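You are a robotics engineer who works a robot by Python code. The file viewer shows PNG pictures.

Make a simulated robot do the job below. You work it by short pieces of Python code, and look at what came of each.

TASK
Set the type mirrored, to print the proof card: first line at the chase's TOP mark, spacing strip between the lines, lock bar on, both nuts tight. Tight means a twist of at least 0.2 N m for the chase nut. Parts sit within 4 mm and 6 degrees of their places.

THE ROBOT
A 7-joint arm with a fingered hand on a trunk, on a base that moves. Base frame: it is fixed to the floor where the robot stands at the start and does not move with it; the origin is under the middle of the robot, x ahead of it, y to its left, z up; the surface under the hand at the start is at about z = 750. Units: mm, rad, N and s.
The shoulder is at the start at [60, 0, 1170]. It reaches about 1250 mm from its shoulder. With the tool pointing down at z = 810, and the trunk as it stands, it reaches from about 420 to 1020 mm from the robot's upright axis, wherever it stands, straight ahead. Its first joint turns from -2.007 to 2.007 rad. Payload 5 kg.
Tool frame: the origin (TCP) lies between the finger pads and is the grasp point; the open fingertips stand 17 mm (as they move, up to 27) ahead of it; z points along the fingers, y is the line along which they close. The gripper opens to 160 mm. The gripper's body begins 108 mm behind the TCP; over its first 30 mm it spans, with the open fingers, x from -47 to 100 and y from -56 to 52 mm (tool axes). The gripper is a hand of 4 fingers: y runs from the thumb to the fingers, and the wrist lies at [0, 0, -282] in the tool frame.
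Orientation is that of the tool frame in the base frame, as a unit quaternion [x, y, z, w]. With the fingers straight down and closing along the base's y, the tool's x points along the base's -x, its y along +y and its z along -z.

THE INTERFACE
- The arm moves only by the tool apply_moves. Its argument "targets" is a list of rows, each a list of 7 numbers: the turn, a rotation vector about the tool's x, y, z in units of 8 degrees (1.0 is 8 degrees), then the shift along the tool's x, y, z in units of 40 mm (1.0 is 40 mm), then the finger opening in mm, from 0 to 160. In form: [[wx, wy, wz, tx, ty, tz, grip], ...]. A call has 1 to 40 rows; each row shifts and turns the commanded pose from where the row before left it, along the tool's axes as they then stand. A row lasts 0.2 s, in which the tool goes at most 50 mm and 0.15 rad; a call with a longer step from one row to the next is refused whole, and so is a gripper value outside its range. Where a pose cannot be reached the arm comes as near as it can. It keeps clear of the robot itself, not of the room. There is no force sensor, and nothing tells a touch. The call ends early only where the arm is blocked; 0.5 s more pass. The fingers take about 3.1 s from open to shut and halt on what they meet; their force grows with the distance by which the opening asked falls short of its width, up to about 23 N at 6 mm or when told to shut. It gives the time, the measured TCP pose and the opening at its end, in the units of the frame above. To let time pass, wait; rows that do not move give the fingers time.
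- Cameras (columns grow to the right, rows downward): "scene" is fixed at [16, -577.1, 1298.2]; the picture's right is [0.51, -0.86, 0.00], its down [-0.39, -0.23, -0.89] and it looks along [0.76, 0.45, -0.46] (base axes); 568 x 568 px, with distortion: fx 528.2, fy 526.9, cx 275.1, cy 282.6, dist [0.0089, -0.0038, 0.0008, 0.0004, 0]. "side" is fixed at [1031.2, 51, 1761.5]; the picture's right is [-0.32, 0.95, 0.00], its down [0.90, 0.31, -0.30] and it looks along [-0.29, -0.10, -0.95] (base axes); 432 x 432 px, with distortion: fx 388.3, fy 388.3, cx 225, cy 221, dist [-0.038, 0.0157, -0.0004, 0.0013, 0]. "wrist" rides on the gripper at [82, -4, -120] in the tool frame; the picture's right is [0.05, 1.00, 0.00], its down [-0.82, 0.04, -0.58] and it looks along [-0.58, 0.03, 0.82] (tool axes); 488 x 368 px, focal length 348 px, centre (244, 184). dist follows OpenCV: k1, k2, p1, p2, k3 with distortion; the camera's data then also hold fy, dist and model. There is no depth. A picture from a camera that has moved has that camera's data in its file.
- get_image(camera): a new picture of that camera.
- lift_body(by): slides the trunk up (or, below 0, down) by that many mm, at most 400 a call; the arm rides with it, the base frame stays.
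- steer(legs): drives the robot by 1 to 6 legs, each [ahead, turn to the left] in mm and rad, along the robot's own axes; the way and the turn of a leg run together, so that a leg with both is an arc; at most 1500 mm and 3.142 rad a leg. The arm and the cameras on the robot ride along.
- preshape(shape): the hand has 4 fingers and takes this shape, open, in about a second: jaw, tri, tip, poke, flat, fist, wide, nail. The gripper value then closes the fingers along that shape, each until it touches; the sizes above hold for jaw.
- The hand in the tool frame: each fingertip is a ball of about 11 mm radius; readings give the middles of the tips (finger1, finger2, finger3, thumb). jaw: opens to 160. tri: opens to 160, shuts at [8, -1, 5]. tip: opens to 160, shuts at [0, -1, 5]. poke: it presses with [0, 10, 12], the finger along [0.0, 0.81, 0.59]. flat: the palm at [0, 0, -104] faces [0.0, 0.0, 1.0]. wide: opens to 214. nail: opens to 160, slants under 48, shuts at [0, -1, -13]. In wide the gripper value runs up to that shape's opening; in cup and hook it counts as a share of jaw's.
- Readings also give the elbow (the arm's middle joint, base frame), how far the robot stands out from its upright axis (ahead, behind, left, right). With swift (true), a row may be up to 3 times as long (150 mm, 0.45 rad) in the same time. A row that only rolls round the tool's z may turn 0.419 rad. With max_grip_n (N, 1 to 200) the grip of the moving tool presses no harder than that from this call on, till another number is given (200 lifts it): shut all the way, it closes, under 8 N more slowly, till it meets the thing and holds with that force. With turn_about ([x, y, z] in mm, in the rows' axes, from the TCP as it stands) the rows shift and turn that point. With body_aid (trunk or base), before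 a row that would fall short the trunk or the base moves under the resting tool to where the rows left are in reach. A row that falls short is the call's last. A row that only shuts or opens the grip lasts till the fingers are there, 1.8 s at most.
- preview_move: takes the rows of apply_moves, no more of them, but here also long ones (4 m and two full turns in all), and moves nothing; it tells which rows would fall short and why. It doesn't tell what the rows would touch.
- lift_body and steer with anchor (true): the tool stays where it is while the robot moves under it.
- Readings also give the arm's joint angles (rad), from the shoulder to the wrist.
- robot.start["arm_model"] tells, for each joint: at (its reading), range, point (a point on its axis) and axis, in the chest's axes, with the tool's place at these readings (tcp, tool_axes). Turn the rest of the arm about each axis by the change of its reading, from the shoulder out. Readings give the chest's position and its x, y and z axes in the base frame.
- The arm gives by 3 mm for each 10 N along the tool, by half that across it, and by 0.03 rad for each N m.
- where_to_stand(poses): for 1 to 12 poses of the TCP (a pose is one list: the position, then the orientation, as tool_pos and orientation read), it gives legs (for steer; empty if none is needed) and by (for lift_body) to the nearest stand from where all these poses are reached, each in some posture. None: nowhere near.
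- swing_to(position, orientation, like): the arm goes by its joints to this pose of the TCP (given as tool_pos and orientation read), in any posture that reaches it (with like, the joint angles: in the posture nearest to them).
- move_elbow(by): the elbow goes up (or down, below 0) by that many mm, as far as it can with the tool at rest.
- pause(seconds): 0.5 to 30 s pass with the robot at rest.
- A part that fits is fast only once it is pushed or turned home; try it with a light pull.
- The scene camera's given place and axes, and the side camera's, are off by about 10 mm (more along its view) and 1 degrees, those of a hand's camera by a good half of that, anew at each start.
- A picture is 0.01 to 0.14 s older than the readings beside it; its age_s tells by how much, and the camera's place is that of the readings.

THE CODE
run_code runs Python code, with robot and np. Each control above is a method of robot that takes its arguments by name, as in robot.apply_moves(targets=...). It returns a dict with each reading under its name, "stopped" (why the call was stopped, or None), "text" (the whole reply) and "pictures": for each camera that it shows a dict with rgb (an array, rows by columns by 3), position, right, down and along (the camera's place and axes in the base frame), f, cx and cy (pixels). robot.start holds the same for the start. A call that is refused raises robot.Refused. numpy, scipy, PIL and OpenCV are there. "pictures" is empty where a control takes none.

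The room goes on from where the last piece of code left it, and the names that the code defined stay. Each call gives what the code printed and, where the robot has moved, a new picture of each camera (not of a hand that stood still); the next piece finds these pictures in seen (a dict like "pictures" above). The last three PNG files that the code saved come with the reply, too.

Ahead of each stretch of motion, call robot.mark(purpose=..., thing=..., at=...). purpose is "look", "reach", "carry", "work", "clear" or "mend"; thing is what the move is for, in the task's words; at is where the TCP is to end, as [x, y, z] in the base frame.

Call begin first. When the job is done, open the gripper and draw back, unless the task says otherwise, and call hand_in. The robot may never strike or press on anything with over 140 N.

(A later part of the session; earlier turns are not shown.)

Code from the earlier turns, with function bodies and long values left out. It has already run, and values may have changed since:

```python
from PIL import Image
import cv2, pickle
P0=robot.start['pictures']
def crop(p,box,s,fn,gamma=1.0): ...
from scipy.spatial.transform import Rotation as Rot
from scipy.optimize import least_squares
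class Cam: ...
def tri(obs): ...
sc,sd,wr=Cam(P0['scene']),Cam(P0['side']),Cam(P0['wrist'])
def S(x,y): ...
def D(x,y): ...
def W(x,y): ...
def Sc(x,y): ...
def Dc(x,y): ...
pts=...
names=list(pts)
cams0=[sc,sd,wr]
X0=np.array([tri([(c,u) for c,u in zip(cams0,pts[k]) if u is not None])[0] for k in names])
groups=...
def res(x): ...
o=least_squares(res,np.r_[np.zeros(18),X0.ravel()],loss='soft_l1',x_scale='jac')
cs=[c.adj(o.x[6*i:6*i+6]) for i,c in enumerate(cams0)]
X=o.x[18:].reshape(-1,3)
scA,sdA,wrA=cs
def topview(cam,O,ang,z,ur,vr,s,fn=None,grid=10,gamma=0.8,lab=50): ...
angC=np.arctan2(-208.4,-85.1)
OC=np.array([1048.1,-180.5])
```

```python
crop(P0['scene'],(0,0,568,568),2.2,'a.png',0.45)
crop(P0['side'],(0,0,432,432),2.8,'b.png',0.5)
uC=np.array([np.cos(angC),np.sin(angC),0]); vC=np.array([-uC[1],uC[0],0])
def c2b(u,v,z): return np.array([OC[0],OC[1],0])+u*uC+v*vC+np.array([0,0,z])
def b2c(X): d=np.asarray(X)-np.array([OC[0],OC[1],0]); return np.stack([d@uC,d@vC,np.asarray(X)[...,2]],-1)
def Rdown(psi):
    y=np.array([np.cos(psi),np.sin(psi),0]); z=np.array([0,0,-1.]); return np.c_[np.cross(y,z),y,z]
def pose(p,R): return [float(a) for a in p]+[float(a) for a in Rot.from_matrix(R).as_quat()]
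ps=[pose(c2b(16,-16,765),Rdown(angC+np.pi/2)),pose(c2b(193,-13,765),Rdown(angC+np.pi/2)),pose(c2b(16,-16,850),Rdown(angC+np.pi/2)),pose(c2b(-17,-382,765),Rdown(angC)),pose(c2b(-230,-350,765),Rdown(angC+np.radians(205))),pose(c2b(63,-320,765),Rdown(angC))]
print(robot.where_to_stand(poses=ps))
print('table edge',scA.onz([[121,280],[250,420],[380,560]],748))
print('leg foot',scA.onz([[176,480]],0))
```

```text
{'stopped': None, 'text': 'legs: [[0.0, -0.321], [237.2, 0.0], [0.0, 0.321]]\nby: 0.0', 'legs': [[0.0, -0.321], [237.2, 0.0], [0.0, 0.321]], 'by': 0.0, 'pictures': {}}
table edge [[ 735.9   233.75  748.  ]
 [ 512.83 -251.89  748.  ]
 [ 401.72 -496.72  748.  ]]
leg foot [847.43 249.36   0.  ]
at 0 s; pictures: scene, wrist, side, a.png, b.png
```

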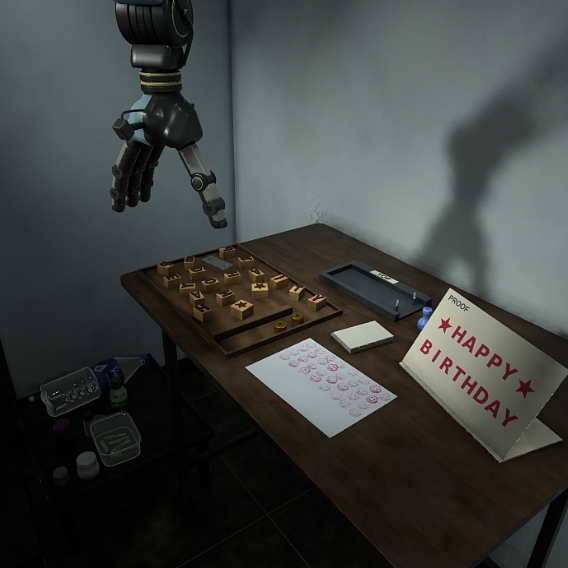

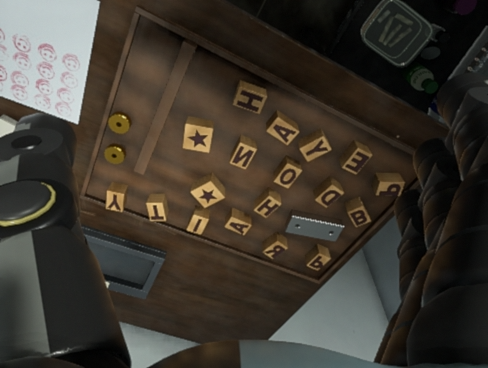

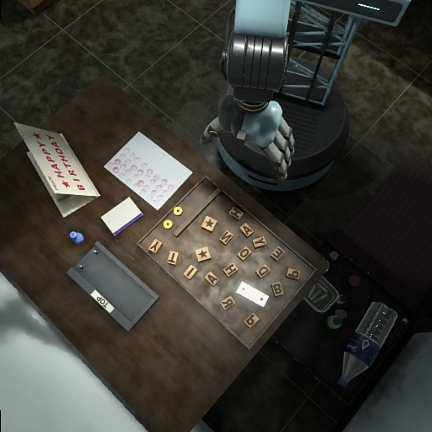

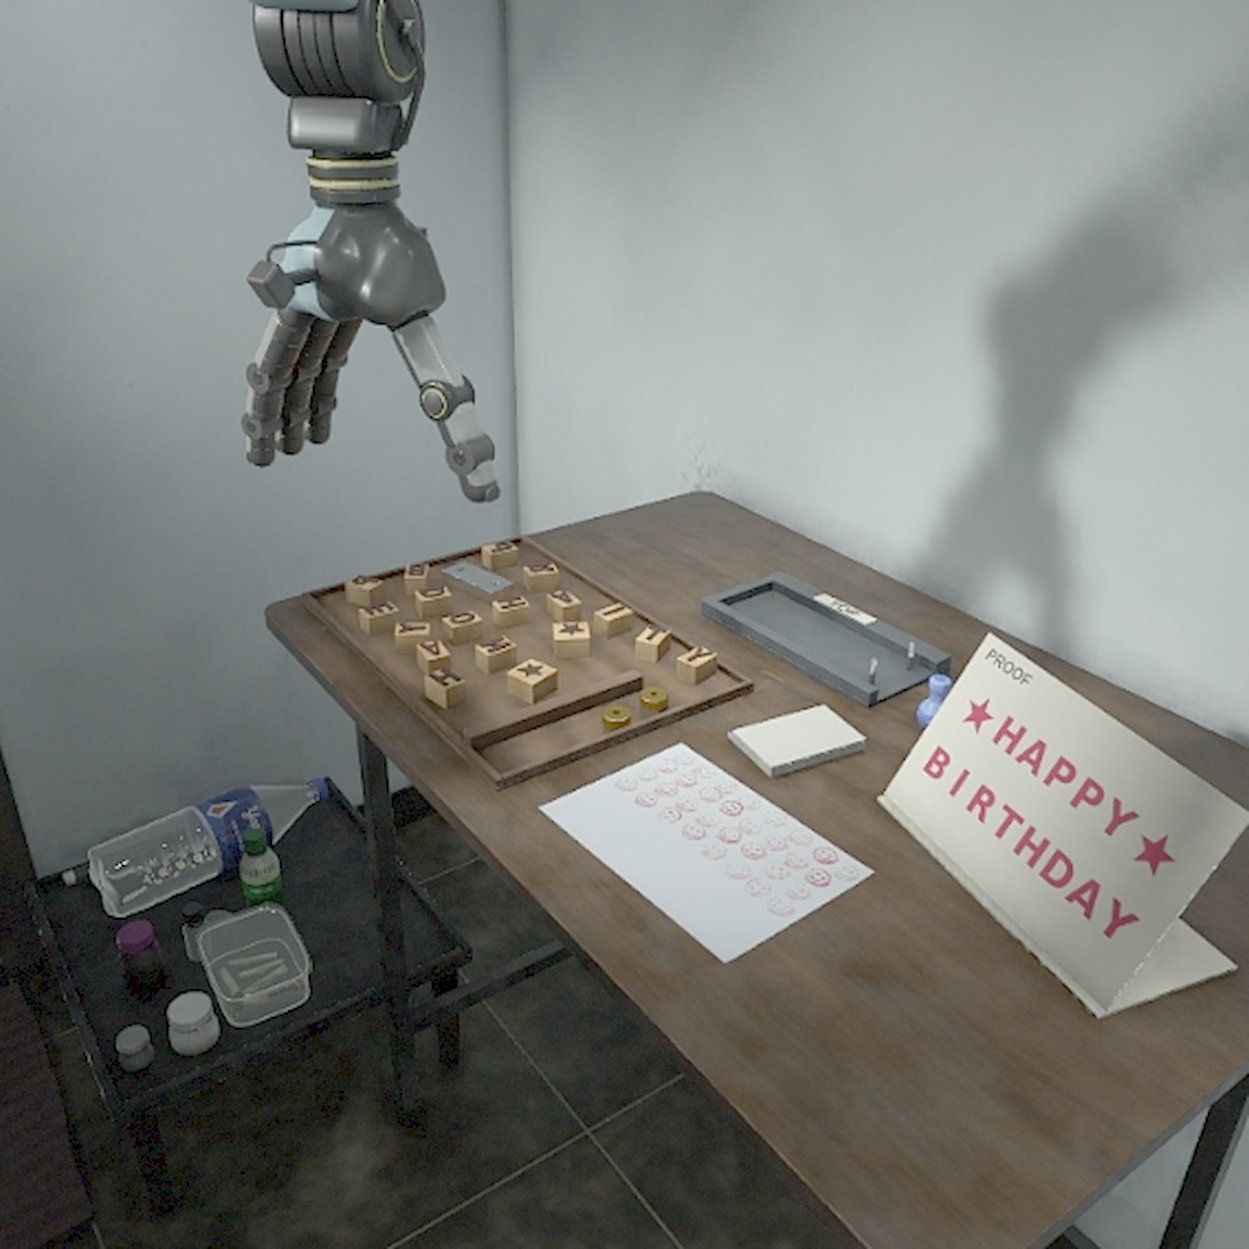

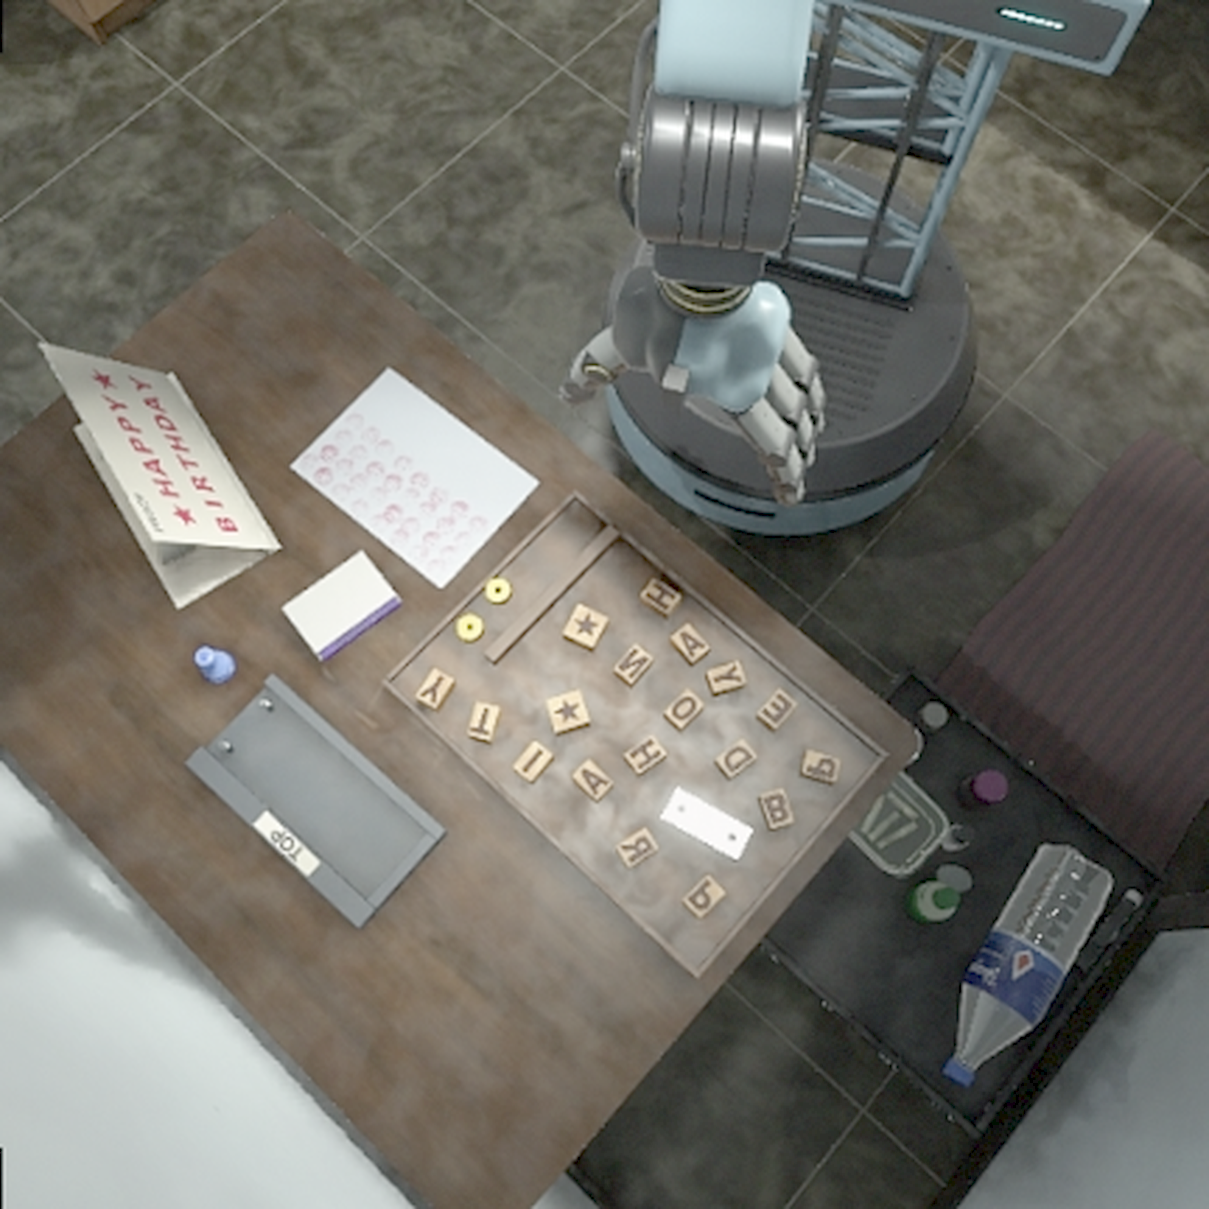

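```python
for z in (300,450,600):
    print(z,sdA.onz(np.array([[1150,430],[945,675],[912,675]])/2.8,z))
print(tri([(sdA,np.array([912,675])/2.8),(scA,np.array([118,1120])/2.2)]))
print('base rim',sdA.onz(np.array([[607,400],[680,505],[790,533],[930,465]])/2.8,60))
print(sdA.proj(wr.C)*2.8, scA.proj(wr.C)*2.2)
AM=robot.start['arm_model']
def fk(q,chest=np.array([0,0,1170.]),head=0.):
    T=np.eye(4); el=None
    for i in range(7):
        a=np.array(AM['axis'][i]); a=a/np.linalg.norm(a); p=np.array(AM['point'][i])
        R=Rot.from_rotvec(a*(q[i]-AM['at'][i])).as_matrix(); M=np.eye(4); M[:3,:3]=R; M[:3,3]=p-R@p; T=T@M
    E=np.eye(4); E[:3,:3]=np.array(AM['tool_axes']).T; E[:3,3]=AM['tcp']
    B=np.eye(4); B[:3,:3]=Rot.from_euler('z',head).as_matrix(); B[:3,3]=chest
    return B@T@E
print(fk(robot.start['joint angles']))
crop(P0['scene'],(95,120,245,240),9,'a.png',0.5)
```

```text
300 [[ 61.95 562.17 300.  ]
 [528.55 354.35 300.  ]
 [542.83 310.83 300.  ]]
450 [[162.25 509.48 450.  ]
 [580.52 323.18 450.  ]
 [593.32 284.17 450.  ]]
600 [[262.55 456.78 600.  ]
 [632.49 292.02 600.  ]
 [643.8  257.51 600.  ]]
(array([505.05, 330.52, 186.34]), [array([-0.15,  0.07]), array([-0.28, -0.03])])
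base rim [[ 145.43 -269.99   60.  ]
 [ 295.73  -89.59   60.  ]
 [ 286.53  100.57   60.  ]
 [  89.65  295.3    60.  ]]
[727.05 231.3 ] [282.36 306.64]
[[  -1.     -0.     -0.    637.38]
 [  -0.      1.      0.    -22.48]
 [   0.      0.     -1.   1004.26]
 [   0.      0.      0.      1.  ]]
at 0 s; pictures: a.png
```

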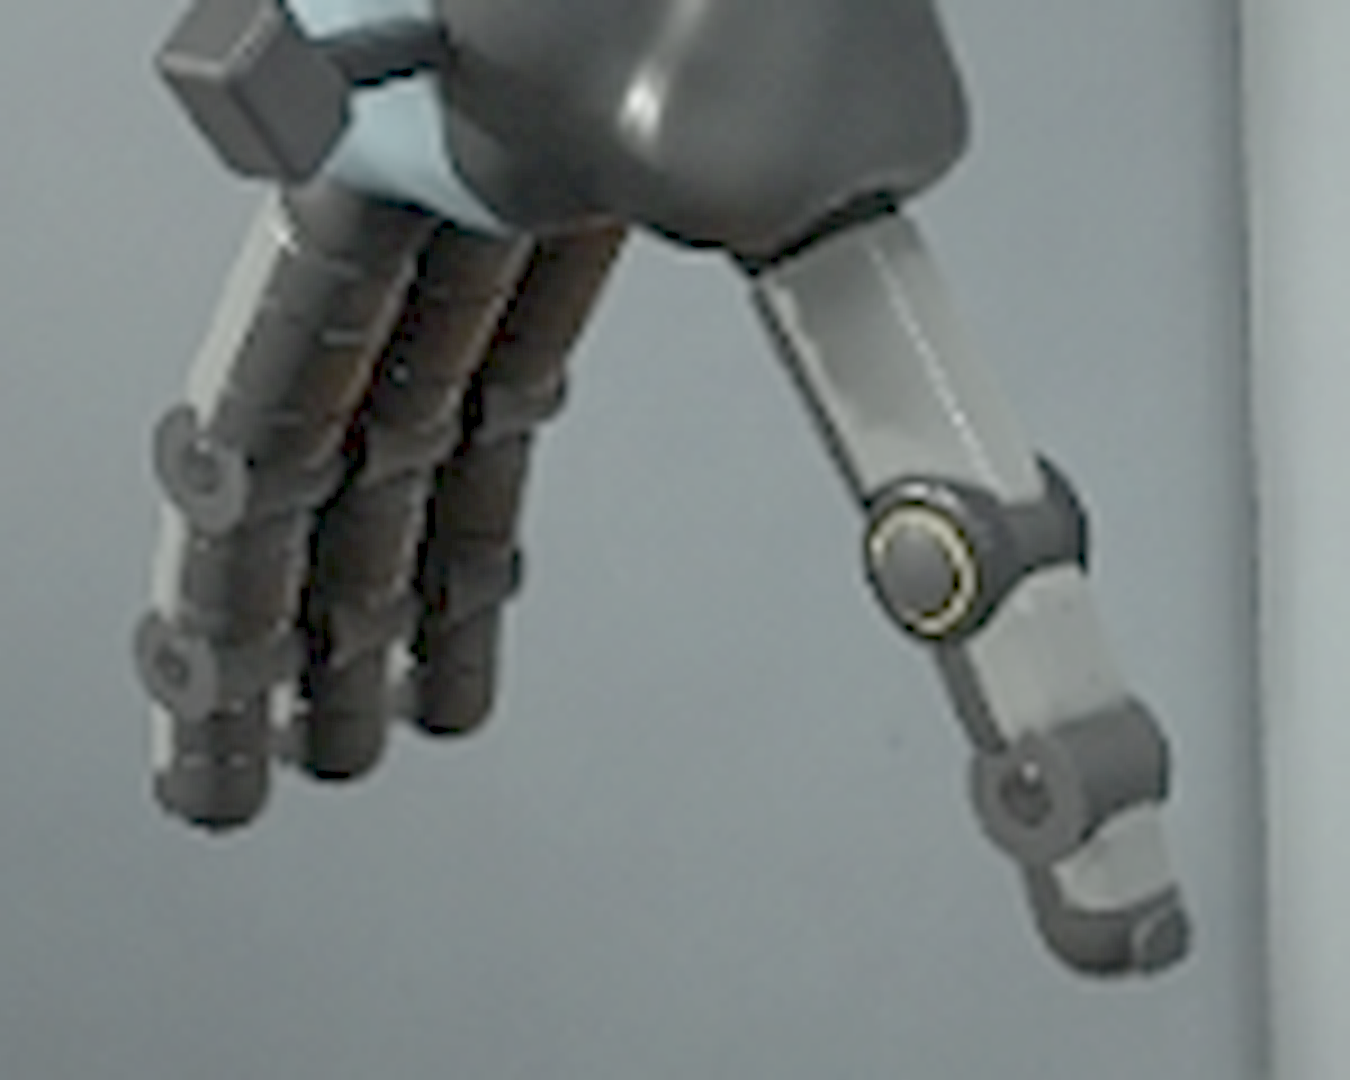

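```python
LOG=[dict(r=robot.start,pics=P0,tag='start')]
def show(r):
    print({k:r[k] for k in ('stopped','time_s','tool_pos','orientation','grip_width','fingertips','joint angles') if k in r})
def snap(r,tag,cams=('wrist','scene','side')):
    pics={}
    for c in cams:
        if c in r.get('pictures',{}): pics[c]=r['pictures'][c]
        else: pics[c]=robot.get_image(camera=c)['pictures'][c]
    LOG.append(dict(r=r,pics=pics,tag=tag)); return pics
robot.mark(purpose='reach',thing='type (first star)',at=[834,-67,780])
r=robot.steer(legs=[[180,-0.2]]); print(r['text']); snap(r,'steer')
r=robot.preshape(shape='nail'); print(r['text']); snap(r,'preshape')
```

```text
time_s: 1.8
tool_pos: [799.0, -162.8, 1004.1]
orientation: [0.097, 0.995, 0.001, 0.0]
grip_width: 160.3
shape: jaw
fingertips: [[30.3, 89.2, 6.1], [0.3, 90.4, 5.3], [-29.5, 90.1, 6.1], [0.3, -91.4, 4.0]]
joint angles: [0.389, 0.457, 0.426, 2.007, -0.276, 0.733, -1.367]
elbow: [457.2, -156.9, 1601.0]
trunk travel left (down, up): [-525.0, 465.0]
robot x, y, heading: [174.7, -18.0, -0.193]
stands out: [700.0, 310.0, 350.0, 350.0]
chest position: [177.7, -18.1, 1170.0]
chest axes: [[0.9812, -0.1929, -0.0002], [0.1929, 0.9812, 0.0001], [0.0002, -0.0002, 1.0]]
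time_s: 2.6
tool_pos: [798.9, -163.8, 1003.7]
orientation: [0.097, 0.995, 0.0, 0.001]
grip_width: 160.3
shape: nail
fingertips: [[30.0, 122.1, -12.6], [0.3, 90.4, 5.3], [-29.7, 121.7, -12.8], [0.3, -92.8, 4.1]]
joint angles: [0.389, 0.457, 0.426, 2.007, -0.276, 0.733, -1.367]
elbow: [458.8, -155.2, 1602.4]
trunk travel left (down, up): [-525.0, 465.0]
robot x, y, heading: [174.2, -17.9, -0.193]
stands out: [700.0, 310.0, 350.0, 350.0]
chest position: [177.5, -16.2, 1169.4]
chest axes: [[0.9812, -0.1932, -0.0001], [0.1932, 0.9812, 0.0], [0.0001, 0.0, 1.0]]
at 3 s; pictures: scene, wrist, side
```

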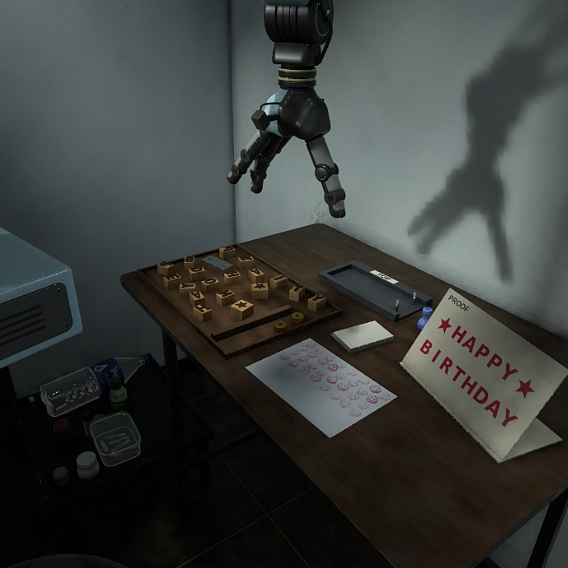

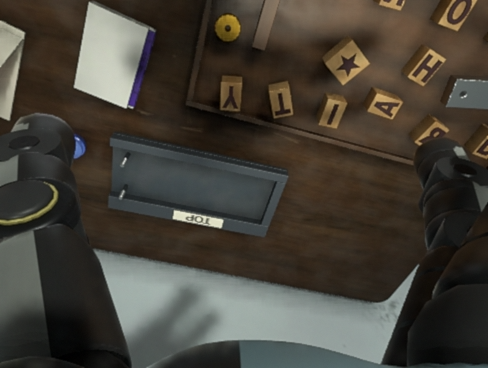

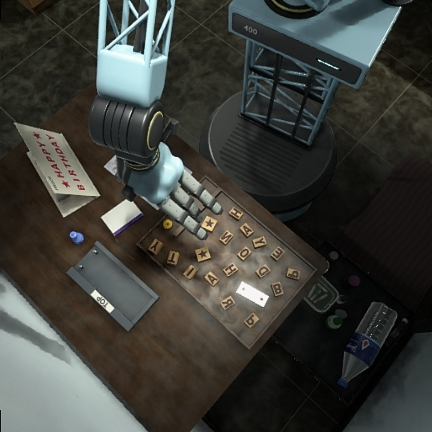

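```python
from scipy.spatial.transform import Slerp
def meas(r): return np.array(r['tool_pos'],float),Rot.from_quat(r['orientation']).as_matrix()
def yaw(R): return np.arctan2(R[1,1],R[0,1])
CMD=dict(p=np.array([798.9,-163.2,1004.0]),R=Rdown(np.pi/2-0.194),g=160.)
def rows_from(poses,cmd=None):
    c=cmd or CMD; p,R=c['p'].copy(),c['R'].copy(); rows=[]
    for (p2,R2,g) in poses:
        w=Rot.from_matrix(R.T@R2).as_rotvec(); t=R.T@(p2-p)
        rows.append([*(w/np.radians(8)),*(t/40),float(g)]); p,R=p2,R2
    return [[float(a) for a in x] for x in rows]
def ease(n,ramp=2):
    w=np.array([min(1,(i+0.7)/(ramp+0.2),(n-i-0.3)/(ramp+0.2)) for i in range(n)]); return np.cumsum(w)/w.sum()
def wrap(a): return (a+np.pi)%(2*np.pi)-np.pi
PSI=[np.pi/2-0.194]   # unwrapped commanded yaw
def line(p2,psi2,g2=None,vmax=45,wmax=0.145,ramp=2,start=None):
    p1,psi1,g1=start or (CMD['p'],PSI[0],CMD['g']); p2=np.array(p2,float); g2=g1 if g2 is None else g2
    n=1
    while True:
        s=ease(n,ramp); m=np.diff(np.r_[0,s]).max()
        if m*np.linalg.norm(p2-p1)<=vmax and m*abs(psi2-psi1)<=wmax: break
        n+=1
    return [(p1+(p2-p1)*a,psi1+(psi2-psi1)*a,g1+(g2-g1)*a) for a in s]
LAST=[None]
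def run(seq,tag='',cams=('wrist','scene','side'),**kw):
    r=None
    for i in range(0,len(seq),40):
        part=seq[i:i+40]
        rows=rows_from([(p,Rdown(a),g) for p,a,g in part])
        r=robot.apply_moves(targets=rows,**kw)
        CMD.update(p=part[-1][0].copy(),R=Rdown(part[-1][1]),g=part[-1][2]); PSI[0]=part[-1][1]
        if r['stopped']: print('STOPPED',r['text']); break
    p,R=meas(r); LAST[0]=r
    print(tag,'t',r['time_s'],'pos',p,'err',p-CMD['p'],'rot err',np.degrees(Rot.from_matrix(R@CMD['R'].T).as_rotvec()),'g',r['grip_width'],'tips',r['fingertips'][1],r['fingertips'][3],'q',r['joint angles'])
    if cams: snap(r,tag,cams); LOG[-1]['cmd']=(CMD['p'].copy(),CMD['R'].copy(),CMD['g'])
    return r
seq=line([834,-67,850],angC+np.radians(57),44)
print(len(seq)); print(robot.preview_move(targets=rows_from([(p,Rdown(a),g) for p,a,g in seq]))['text'])
r=run(seq,'hover star'); print(r['text'])
```

```text
18
every row is in reach
fingertips at the last pose, as now bent (base frame): [[928.0, -149.0, 863.0], [885.0, -140.0, 844.0], [878.0, -184.0, 863.0], [781.0, 10.0, 846.0]]
hover star t 6.7 pos [833.3 -66.3 850.3] err [-0.7  0.7  0.3] rot err [0.22 0.07 0.02] g 48.0 tips [0.1, 32.5, -11.9] [0.0, -36.1, -14.0] q [-0.274, 0.707, -0.18, 1.977, 0.26, 0.48, 0.674]
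time_s: 6.7
tool_pos: [833.3, -66.3, 850.3]
orientation: [0.954, 0.299, 0.0, -0.002]
grip_width: 48.0
shape: nail
fingertips: [[30.0, 122.1, -12.6], [0.1, 32.5, -11.9], [-29.7, 121.7, -12.8], [0.0, -36.1, -14.0]]
joint angles: [-0.274, 0.707, -0.18, 1.977, 0.26, 0.48, 0.674]
elbow: [593.5, -8.1, 1521.6]
joints allow a turn about the tool's z of: [2.967, -4.887]
trunk travel left (down, up): [-525.0, 465.0]
robot x, y, heading: [174.2, -17.9, -0.193]
stands out: [781.0, 310.0, 350.0, 350.0]
chest position: [177.5, -16.1, 1169.4]
chest axes: [[0.9812, -0.1932, 0.0], [0.1932, 0.9812, -0.0001], [0.0001, 0.0001, 1.0]]
at 7 s; pictures: scene, wrist, side
```

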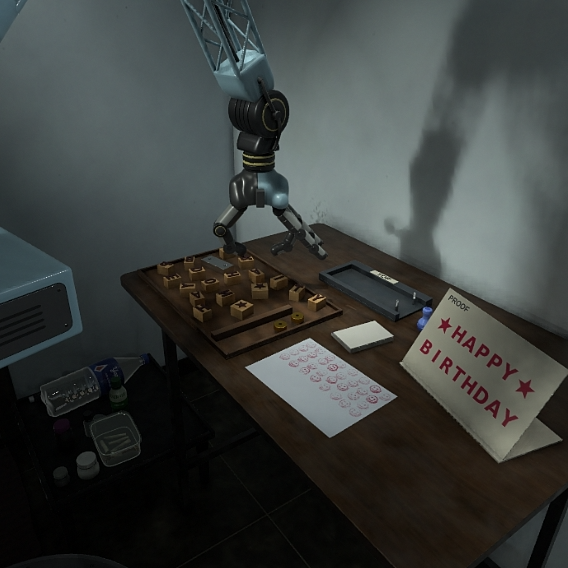

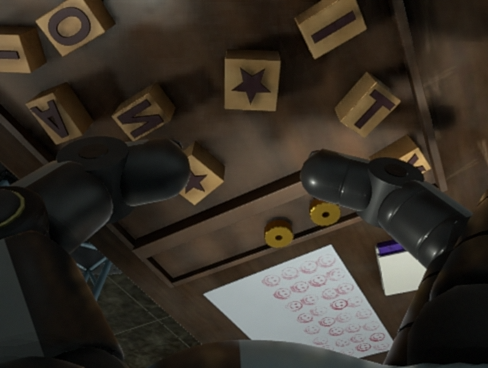

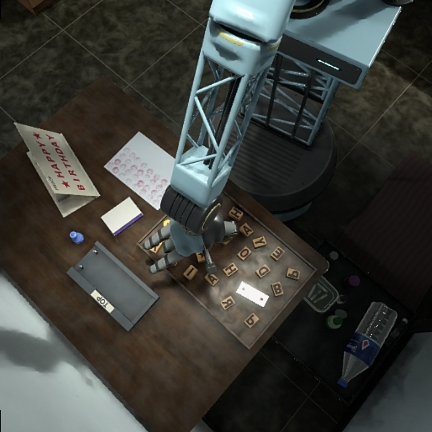

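```python
L=LOG[-1]['pics']
crop(L['scene'],(205,195,335,275),10,'a.png',0.5)
crop(L['wrist'],(40,100,470,280),3.2,'b.png',0.5)
crop(L['wrist'],(180,20,330,150),8,'c.png',0.6)
for e in LOG:
    p,R=meas(e['r']); c=Cam(e['pics']['wrist']); print(e['tag'],R.T@(c.C-p),(c.R@R).ravel().round(4).tolist())
```

```text
start [  83.06   -6.3  -121.07] [0.0522, 0.9986, -0.0004, -0.8172, 0.0424, -0.5748, -0.574, 0.0303, 0.8183]
steer [  82.15   -4.51 -119.69] [0.0515, 0.9987, 0.0, -0.8166, 0.0421, -0.5757, -0.5749, 0.0297, 0.8177]
preshape [  82.24   -5.   -121.76] [0.052, 0.9986, -0.0004, -0.8164, 0.0422, -0.576, -0.5752, 0.0302, 0.8174]
hover star [  79.66   -3.77 -120.59] [0.0515, 0.9987, -0.0004, -0.8134, 0.0417, -0.5803, -0.5795, 0.0302, 0.8144]
at 7 s; pictures: a.png, b.png, c.png
```

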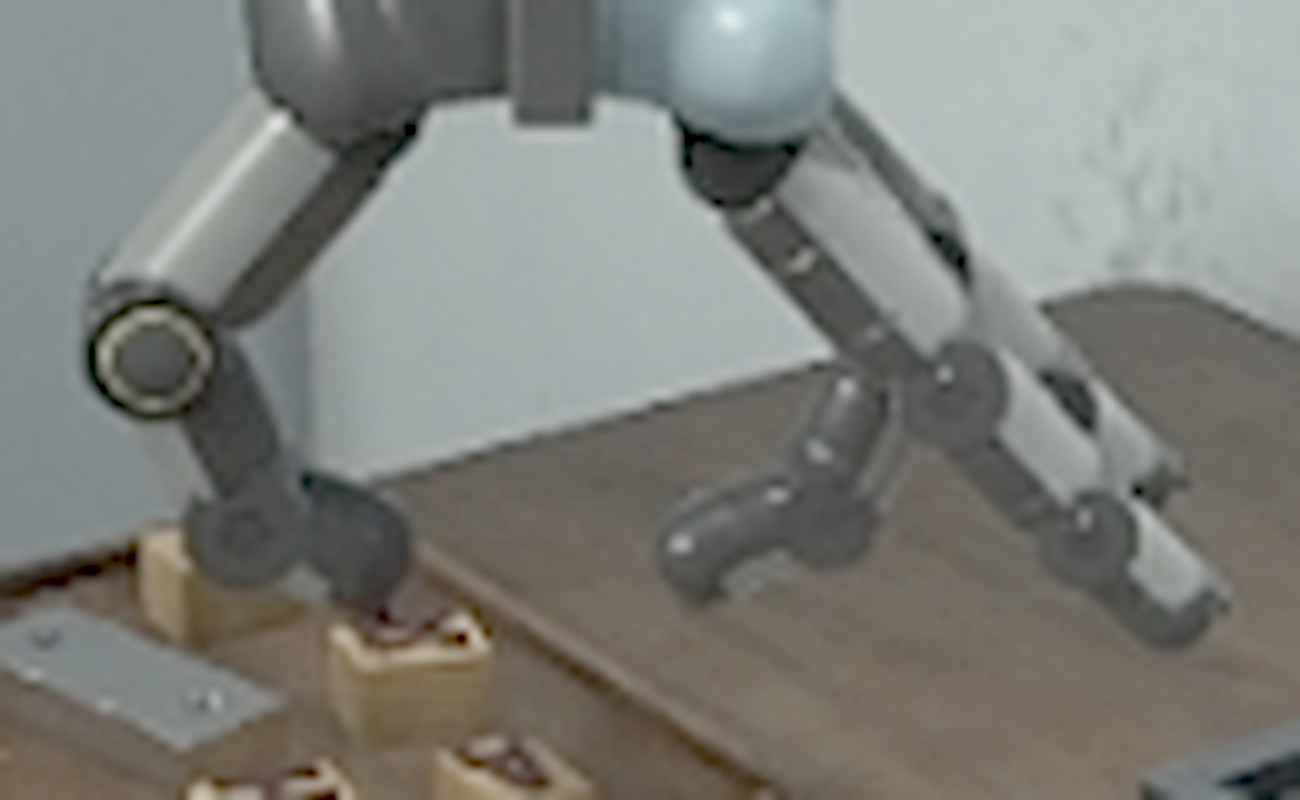

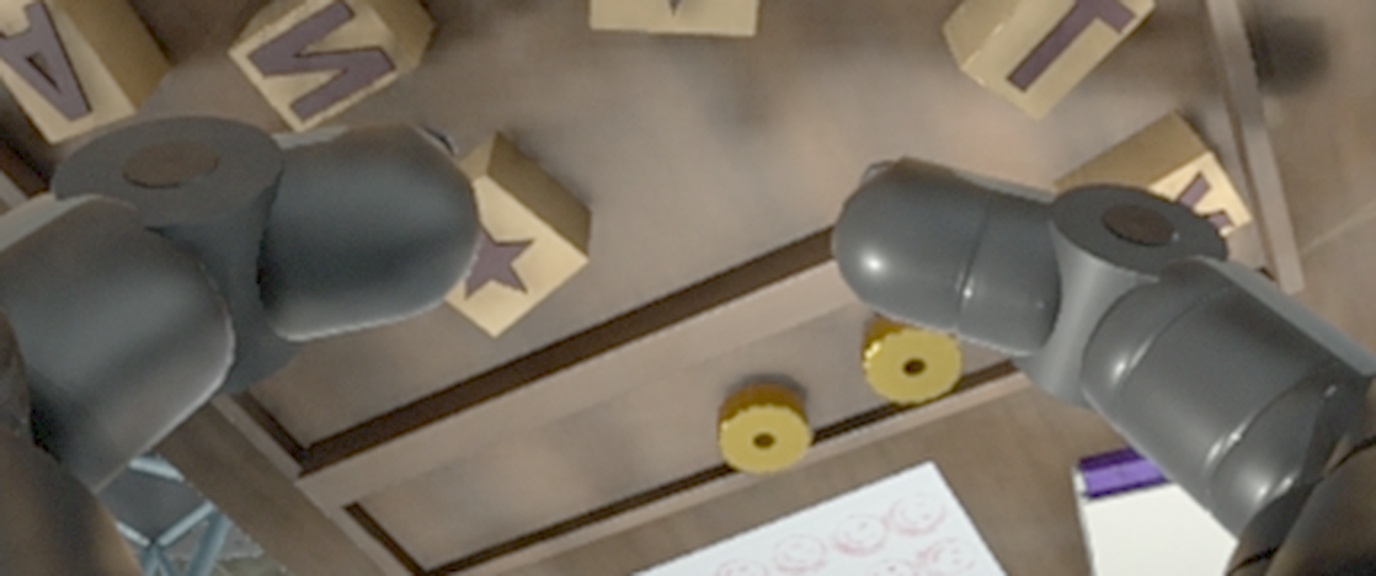

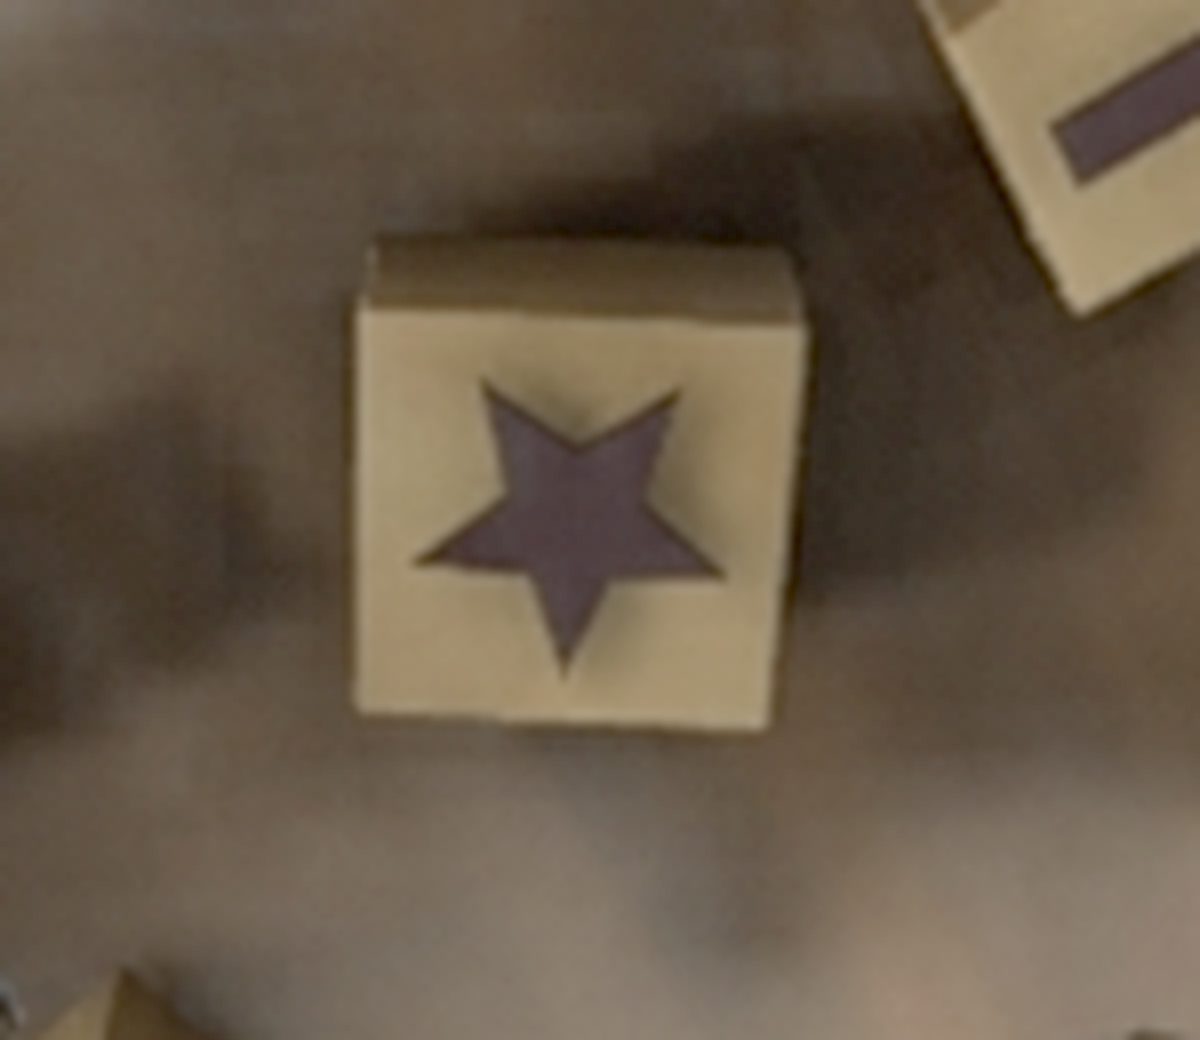

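```python
from scipy.ndimage import map_coordinates, gaussian_filter
import copy
Rtc0=np.array([[0.0518,0.9987,-0.0003],[-0.816,0.042,-0.5767],[-0.5758,0.030,0.817]]); U,_,Vt=np.linalg.svd(Rtc0); Rtc0=U@Vt
Ctc0=np.array([82.,-4.3,-120.4])
def toolprior(e):
    p,R=meas(e['r']); c=Cam(e['pics']['wrist']); R2=c.R.T@Rtc0; 
    Rm=Rot.from_matrix([R,R2]).mean().as_matrix(); p2=c.C-Rm@Ctc0
    return 0.6*p+0.4*p2,Rm
def wcam(e,mount,d=np.zeros(6),tp=None):
    p,R=tp or toolprior(e); p=p+d[:3]; R=Rot.from_rotvec(d[3:6]).as_matrix()@R
    c=copy.copy(e.setdefault('cam0',Cam(e['pics']['wrist']))); c.C=p+R@(Ctc0+mount[:3]); c.R=Rtc0@Rot.from_rotvec(mount[3:6]).as_matrix().T@R.T; c.tool=(p,R); return c
# blocks: chase-frame guesses (u,v,alpha deg)
def bp(x,y): return (-300+x/3.2,-120-y/3.2)
B0={'P1':(*bp(245,238),86),'R':(*bp(476,220),254),'A1':(*bp(698,284),-3),'I':(*bp(863,212),90),'T':(*bp(1051,207),118),'Y1':(*bp(1227,185),98),
'H1':(*bp(628,439),76),'S2':(*bp(884,388),-33),'B':(*bp(241,563),146),'D':(*bp(423,602),258),'O':(*bp(627,616),90),'N':(*bp(832,624),90),'S1':(*bp(1017,620),103),
'P2':(*bp(220,738),203),'E':(*bp(422,796),90),'Y2':(*bp(596,771),237),'A2':(*bp(745,786),-8),'H2':(*bp(905,840),3)}
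BL={k:np.array([*c2b(u,v,0)[:2],angC+np.radians(a)]) for k,(u,v,a) in B0.items()}
DIM=dict(w=22.,ws=33.,h=32.,zt=773.,zf=752.)
def corners(b,w,h,z):
    up=np.array([np.cos(b[2]),np.sin(b[2])]); rt=np.array([up[1],-up[0]])
    return np.array([[*(b[:2]+sx*w/2*rt+sy*h/2*up),z] for sx,sy in((-1,-1),(1,-1),(1,1),(-1,1))])
def bw(k,D=None): D=D or DIM; return D['ws'] if k[0]=='S' else D['w']
def draw(cam,segs,fn,box=None,s=3,gamma=0.6,circ=(),pts=()):
    H,Wd=cam.rgb.shape[:2]; box=box or (0,0,Wd,H)
    im=Image.fromarray(cam.rgb).crop(box); im=np.array(im.resize((int(im.width*s),int(im.height*s)),Image.BICUBIC)); im=(255*(im/255.)**gamma).astype(np.uint8)
    T=lambda q: tuple(int(v) for v in np.clip(np.round(((q+.5-box[:2])*s-.5)*16),-1e6,1e6))
    for a,b in segs:
        if ((np.array([a,b])-cam.C)@cam.R[2]).min()<20: continue
        cv2.line(im,T(cam.proj(a)),T(cam.proj(b)),(0,255,0),1,cv2.LINE_AA,4)
    for c,rad in circ:
        d=c-cam.C; L=np.linalg.norm(d); d=d/L; e1=np.cross(d,[0.3,0.5,0.1]); e1/=np.linalg.norm(e1); e2=np.cross(d,e1)
        rr=rad*np.sqrt(1-(rad/L)**2); cc=c-d*rad*rad/L
        for t in np.linspace(0,2*np.pi,60): cv2.circle(im,T(cam.proj(cc+rr*(np.cos(t)*e1+np.sin(t)*e2))),14,(255,0,0),-1,cv2.LINE_AA,4)
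    for q in pts: cv2.circle(im,T(np.array(q)),16,(255,0,255),-1,cv2.LINE_AA,4)
    if fn: Image.fromarray(im).save(fn)
    return im
def loop(c): return [(c[i],c[(i+1)%len(c)]) for i in range(len(c))]
def tipsW(e,cam): p,R=cam.tool; return [p+R@np.array(t) for t in e['r']['fingertips']]
# mount guess from first adjustment
p,R=toolprior(LOG[0]); mount=np.r_[R.T@(wrA.C-p)-Ctc0,Rot.from_matrix((wrA.R@R).T@Rtc0).as_rotvec()]; print(mount[:3],np.degrees(mount[3:]))
segs=sum([loop(corners(b,bw(k),32,773)) for k,b in BL.items()],[])
for i,fn in ((2,'a.png'),(3,'b.png')):
    c=wcam(LOG[i],mount); draw(c,segs,fn,circ=[(t,11) for t in tipsW(LOG[i],c)[1::2]])
```

```text
[ 1.25 -0.53 -8.36] [ 0.66 -0.46  0.08]
at 7 s; pictures: a.png, b.png
```

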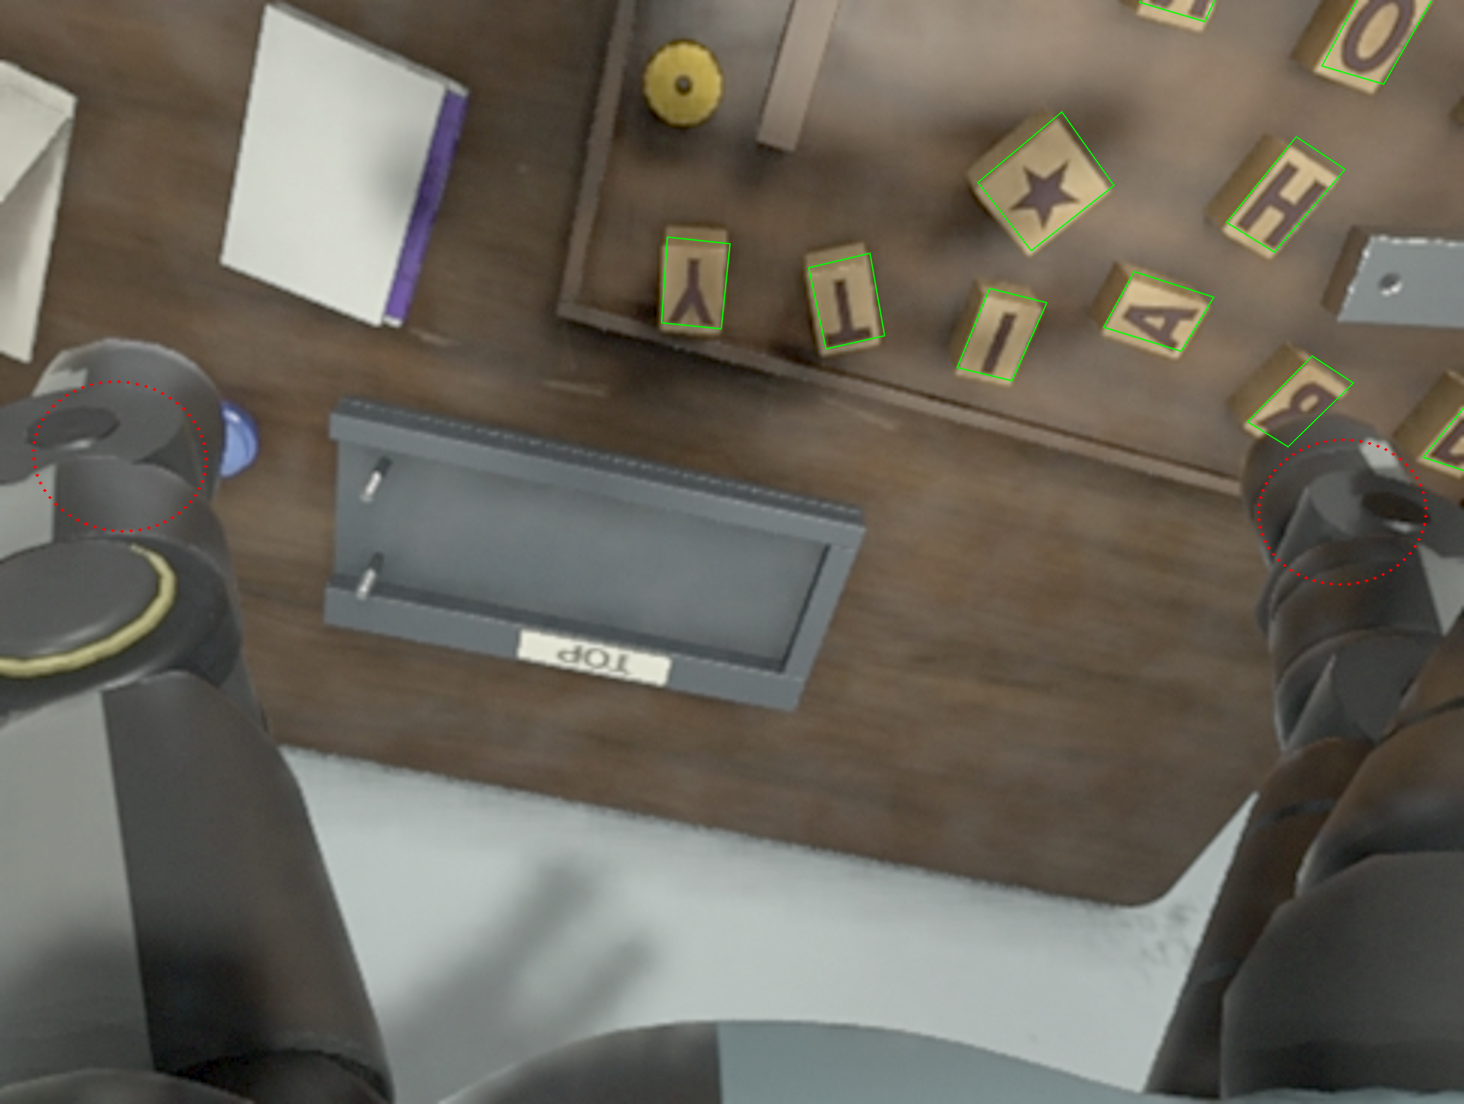

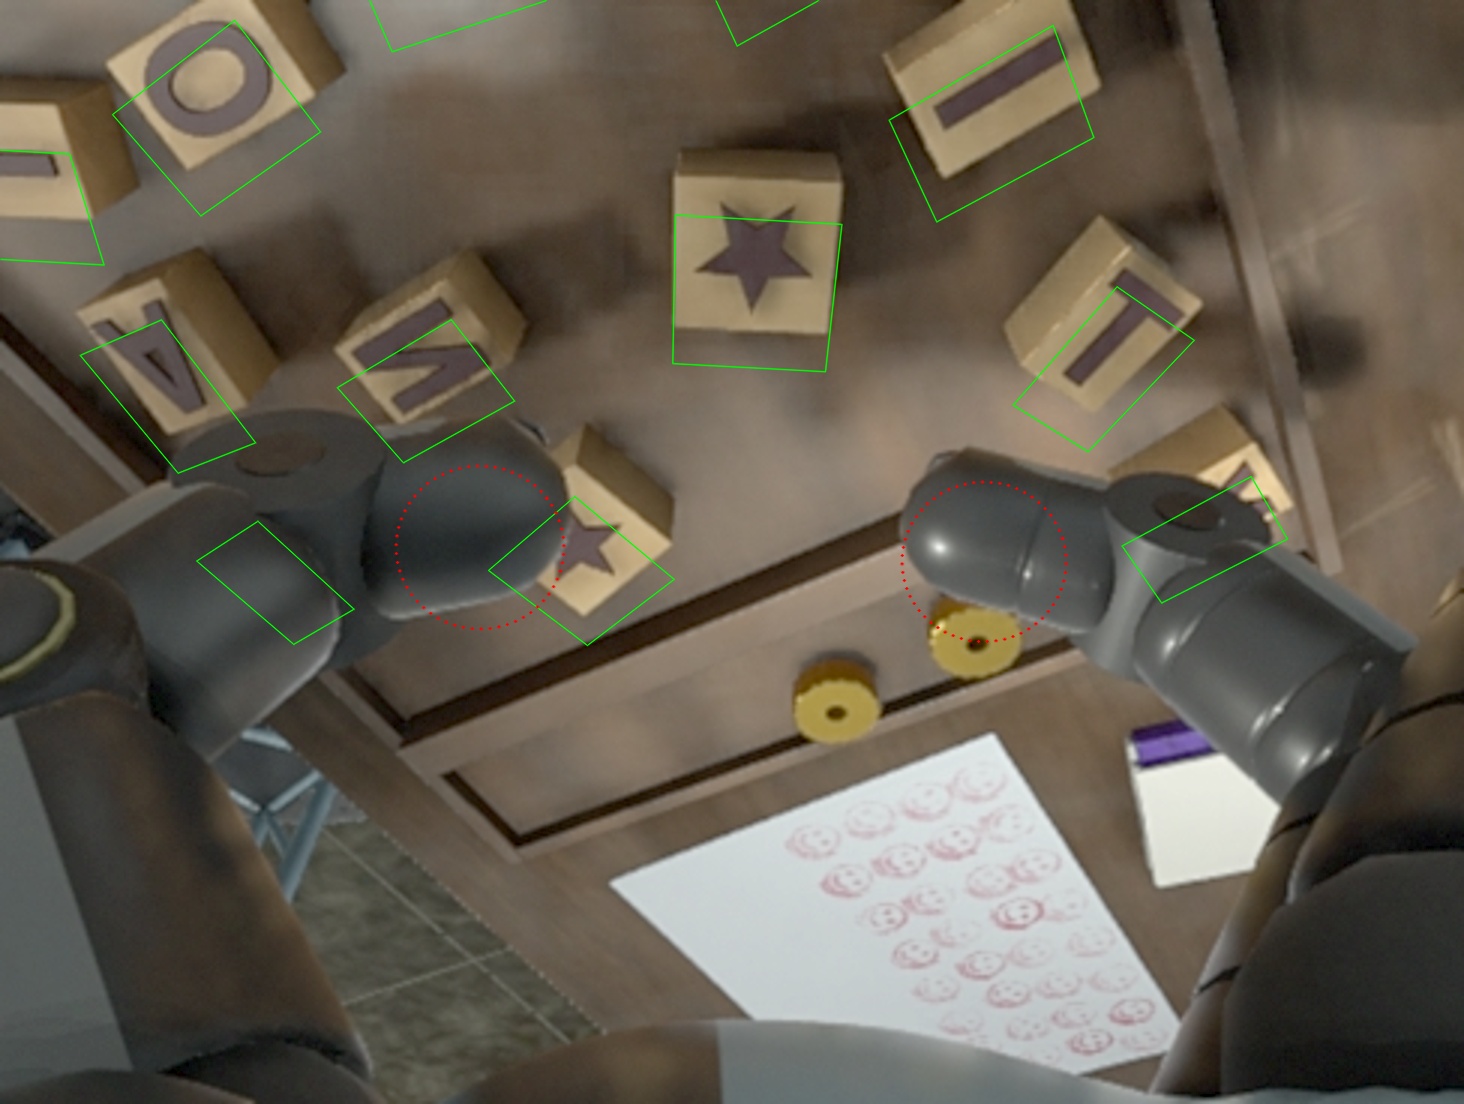

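```python
def Q(x,y,s=3): return np.array([x/s-.5,y/s-.5])
obs={k:{('sc',):v[0],('sd',):v[1],('w',0):v[2]} for k,v in pts.items() if k not in('se1','se2')}
for k,u in dict(star2=Q(1042,195),nut2=Q(683,84),tr2=Q(560,315),I=Q(998,340),H2=Q(1281,207),O=Q(1385,38),hole1=Q(1389,284),ch1=Q(864,527),ch2=Q(794,712),ch3=Q(326,621),ch4=Q(331,434),chi=Q(782,667),chi2=Q(828,546),st1=Q(368,497),st2=Q(363,595)).items(): obs[k][('w',2)]=u
for k,u in dict(star2=Q(755,253),O=Q(208,78),N=Q(418,359),I=Q(996,83),nut1=Q(835,712),nut2=Q(976,643),pap1=Q(609,884),pap2=Q(994,733),tr1=Q(520,862),star1=Q(587,547)).items(): obs[k][('w',3)]=u
nm=list(obs); X0=np.array([X[names.index(k)] for k in nm]); WI=[0,2,3]; TP={i:toolprior(LOG[i]) for i in WI}
def getc(x):
    d={('sc',):sc.adj(x[0:6]),('sd',):sd.adj(x[6:12])}
    for j,i in enumerate(WI): d[('w',i)]=wcam(LOG[i],x[12:18],x[18+6*j:24+6*j],TP[i])
    return d
def res(x):
    cs=getc(x); Xx=x[36:].reshape(-1,3); r=[]
    for j,k in enumerate(nm):
        for c,u in obs[k].items():
            if u is not None: r+=list((cs[c].proj(Xx[j])-u)/0.4)
    for i,(a,b) in enumerate([(8,.012),(8,.012),(4,.007),(.7,.002),(.7,.002),(.7,.002)]):
        r+=list(x[6*i:6*i+3]/a)+list(x[6*i+3:6*i+6]/b)
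    for g in groups:
        z=np.array([Xx[nm.index(k),2] for k in g]); r+=list((z-z.mean())/0.3)
    return np.array(r)
o2=least_squares(res,np.r_[o.x[:12],mount,np.zeros(18),X0.ravel()],x_scale='jac')
print(o2.cost)
for i in range(6): print(o2.x[6*i:6*i+3],np.degrees(o2.x[6*i+3:6*i+6]))
CS=getc(o2.x); XX=o2.x[36:].reshape(-1,3)
cov=np.linalg.inv(o2.jac.T@o2.jac); sig=np.sqrt(np.diag(cov)); print('mount sig',sig[12:15],np.degrees(sig[15:18]), sig[36:39])
for j,k in enumerate(nm): print(k,XX[j],[np.round(CS[c].proj(XX[j])-u,1).tolist() for c,u in obs[k].items() if u is not None])
c=CS[('w',3)]; draw(c,[],'b.png',circ=[(t,11) for t in tipsW(LOG[3],c)[1::2]])
```

```text
137.26948268929254
[ -4.36 -15.36  -0.55] [-0.89  0.63  0.17]
[ 6.98  3.45 -5.97] [ 0.46  0.15 -0.44]
[ 2.15 -0.58 -1.69] [ 0.32 -0.69 -0.04]
[0.33 0.1  0.53] [-0.08  0.05  0.06]
[-0.37 -0.04 -0.73] [-0.06 -0.16  0.09]
[0.02 0.03 0.25] [-0.03 -0.09 -0.14]
mount sig [0.95 0.93 3.38] [0.12 0.13 0.21] [0.62 0.59 3.74]
star1 [755.92 -76.91 761.3 ] [[0.6, 0.5], [-0.4, -0.1], [-0.6, 0.3], [-0.7, -0.2]]
star2 [840.36 -64.52 761.03] [[0.1, 0.0], [-0.1, 0.4], [0.4, -0.1], [0.7, 0.2], [0.4, 0.5]]
nut1 [ 745.35 -169.63  753.23] [[-0.1, 0.4], [0.5, 0.0], [0.3, 0.0], [0.4, 0.2]]
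nut2 [ 789.39 -182.64  753.2 ] [[-0.2, 0.1], [0.3, -0.0], [0.0, -0.1], [-0.0, 0.1], [0.1, 0.1]]
O [803.86  38.6  761.56] [[0.3, -0.0], [0.3, 0.3], [0.9, 0.8], [-1.5, -1.1], [-0.2, -0.3]]
hole1 [892.25  63.14 756.04] [[-0.2, -0.1], [-0.0, 0.3], [-0.3, -0.2], [0.2, 0.1]]
hole2 [901.87 114.79 756.03] [[0.4, -0.5], [-0.1, 0.1], [0.1, -0.4]]
H [704.94 -16.71 761.32] [[-0.1, 0.4], [-0.2, 0.0], [0.1, 0.1]]
H2 [855.43  16.7  761.18] [[0.4, -0.0], [0.2, -0.3], [0.1, 0.3], [-0.0, -0.2]]
N [776.22 -20.26 761.23] [[-0.2, -0.5], [0.5, -0.7], [0.4, -0.1], [0.4, -0.0]]
I [893.92 -79.61 761.13] [[0.0, -0.3], [-0.0, -0.6], [-0.2, -0.8], [0.2, 1.2], [-0.2, 0.1]]
tr1 [ 619.51 -135.58  745.7 ] [[0.1, 0.1], [-0.2, -0.5], [-0.5, 0.3], [-0.7, -0.3]]
tr2 [ 866.56 -244.34  745.7 ] [[-0.3, 0.3], [-0.3, -0.7], [0.1, 0.2], [0.0, 0.2]]
tr3 [1027.75  119.98  745.83] [[-0.7, 0.1], [-0.7, 0.4], [0.0, -0.2]]
tr4 [780.61 231.7  745.8 ] [[-0.3, 0.1], [-0.3, 0.2]]
pap1 [ 617.69 -173.66  736.19] [[-0.3, -0.1], [0.6, -0.1], [-0.0, -0.2], [0.5, -0.2]]
pap2 [ 757.5  -227.33  735.97] [[-0.3, -0.2], [0.2, 0.3], [-0.3, 0.0], [0.0, 0.1]]
ch1 [ 977.94 -135.03  751.54] [[-0.1, 0.1], [-0.0, -0.4], [0.1, 0.2], [-0.1, 0.1]]
ch2 [1084.38 -176.51  751.64] [[0.3, 0.2], [0.4, 0.2], [-0.4, 0.4], [0.3, -0.4]]
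ch3 [ 997.66 -387.91  751.57] [[-0.2, 0.2], [0.4, -0.0], [-0.2, 0.4]]
ch4 [ 898.63 -346.52  751.8 ] [[1.5, -1.5], [-1.1, 1.9], [0.6, -2.2]]
chi [1056.78 -179.78  751.5 ] [[-0.3, 0.5], [0.5, -0.7], [-0.1, -0.3], [0.0, 1.2]]
chi2 [ 985.66 -150.9   751.6 ] [[0.5, -0.3], [-0.1, -0.1], [-0.1, -0.3], [0.3, -0.1]]
st1 [ 923.78 -335.64  768.75] [[-0.5, 0.4], [0.0, -0.0], [-0.2, 0.4]]
st2 [ 972.38 -355.25  768.57] [[-0.5, 0.2], [-0.5, 0.0], [-0.1, 0.1]]
sb1 [ 924.21 -337.48  743.16] [[-0.0, 0.0], [-0.1, 0.0]]
sb2 [ 972.67 -358.1   740.51] [[0.1, -0.0], [0.1, -0.0]]
at 7 s; pictures: b.png
```

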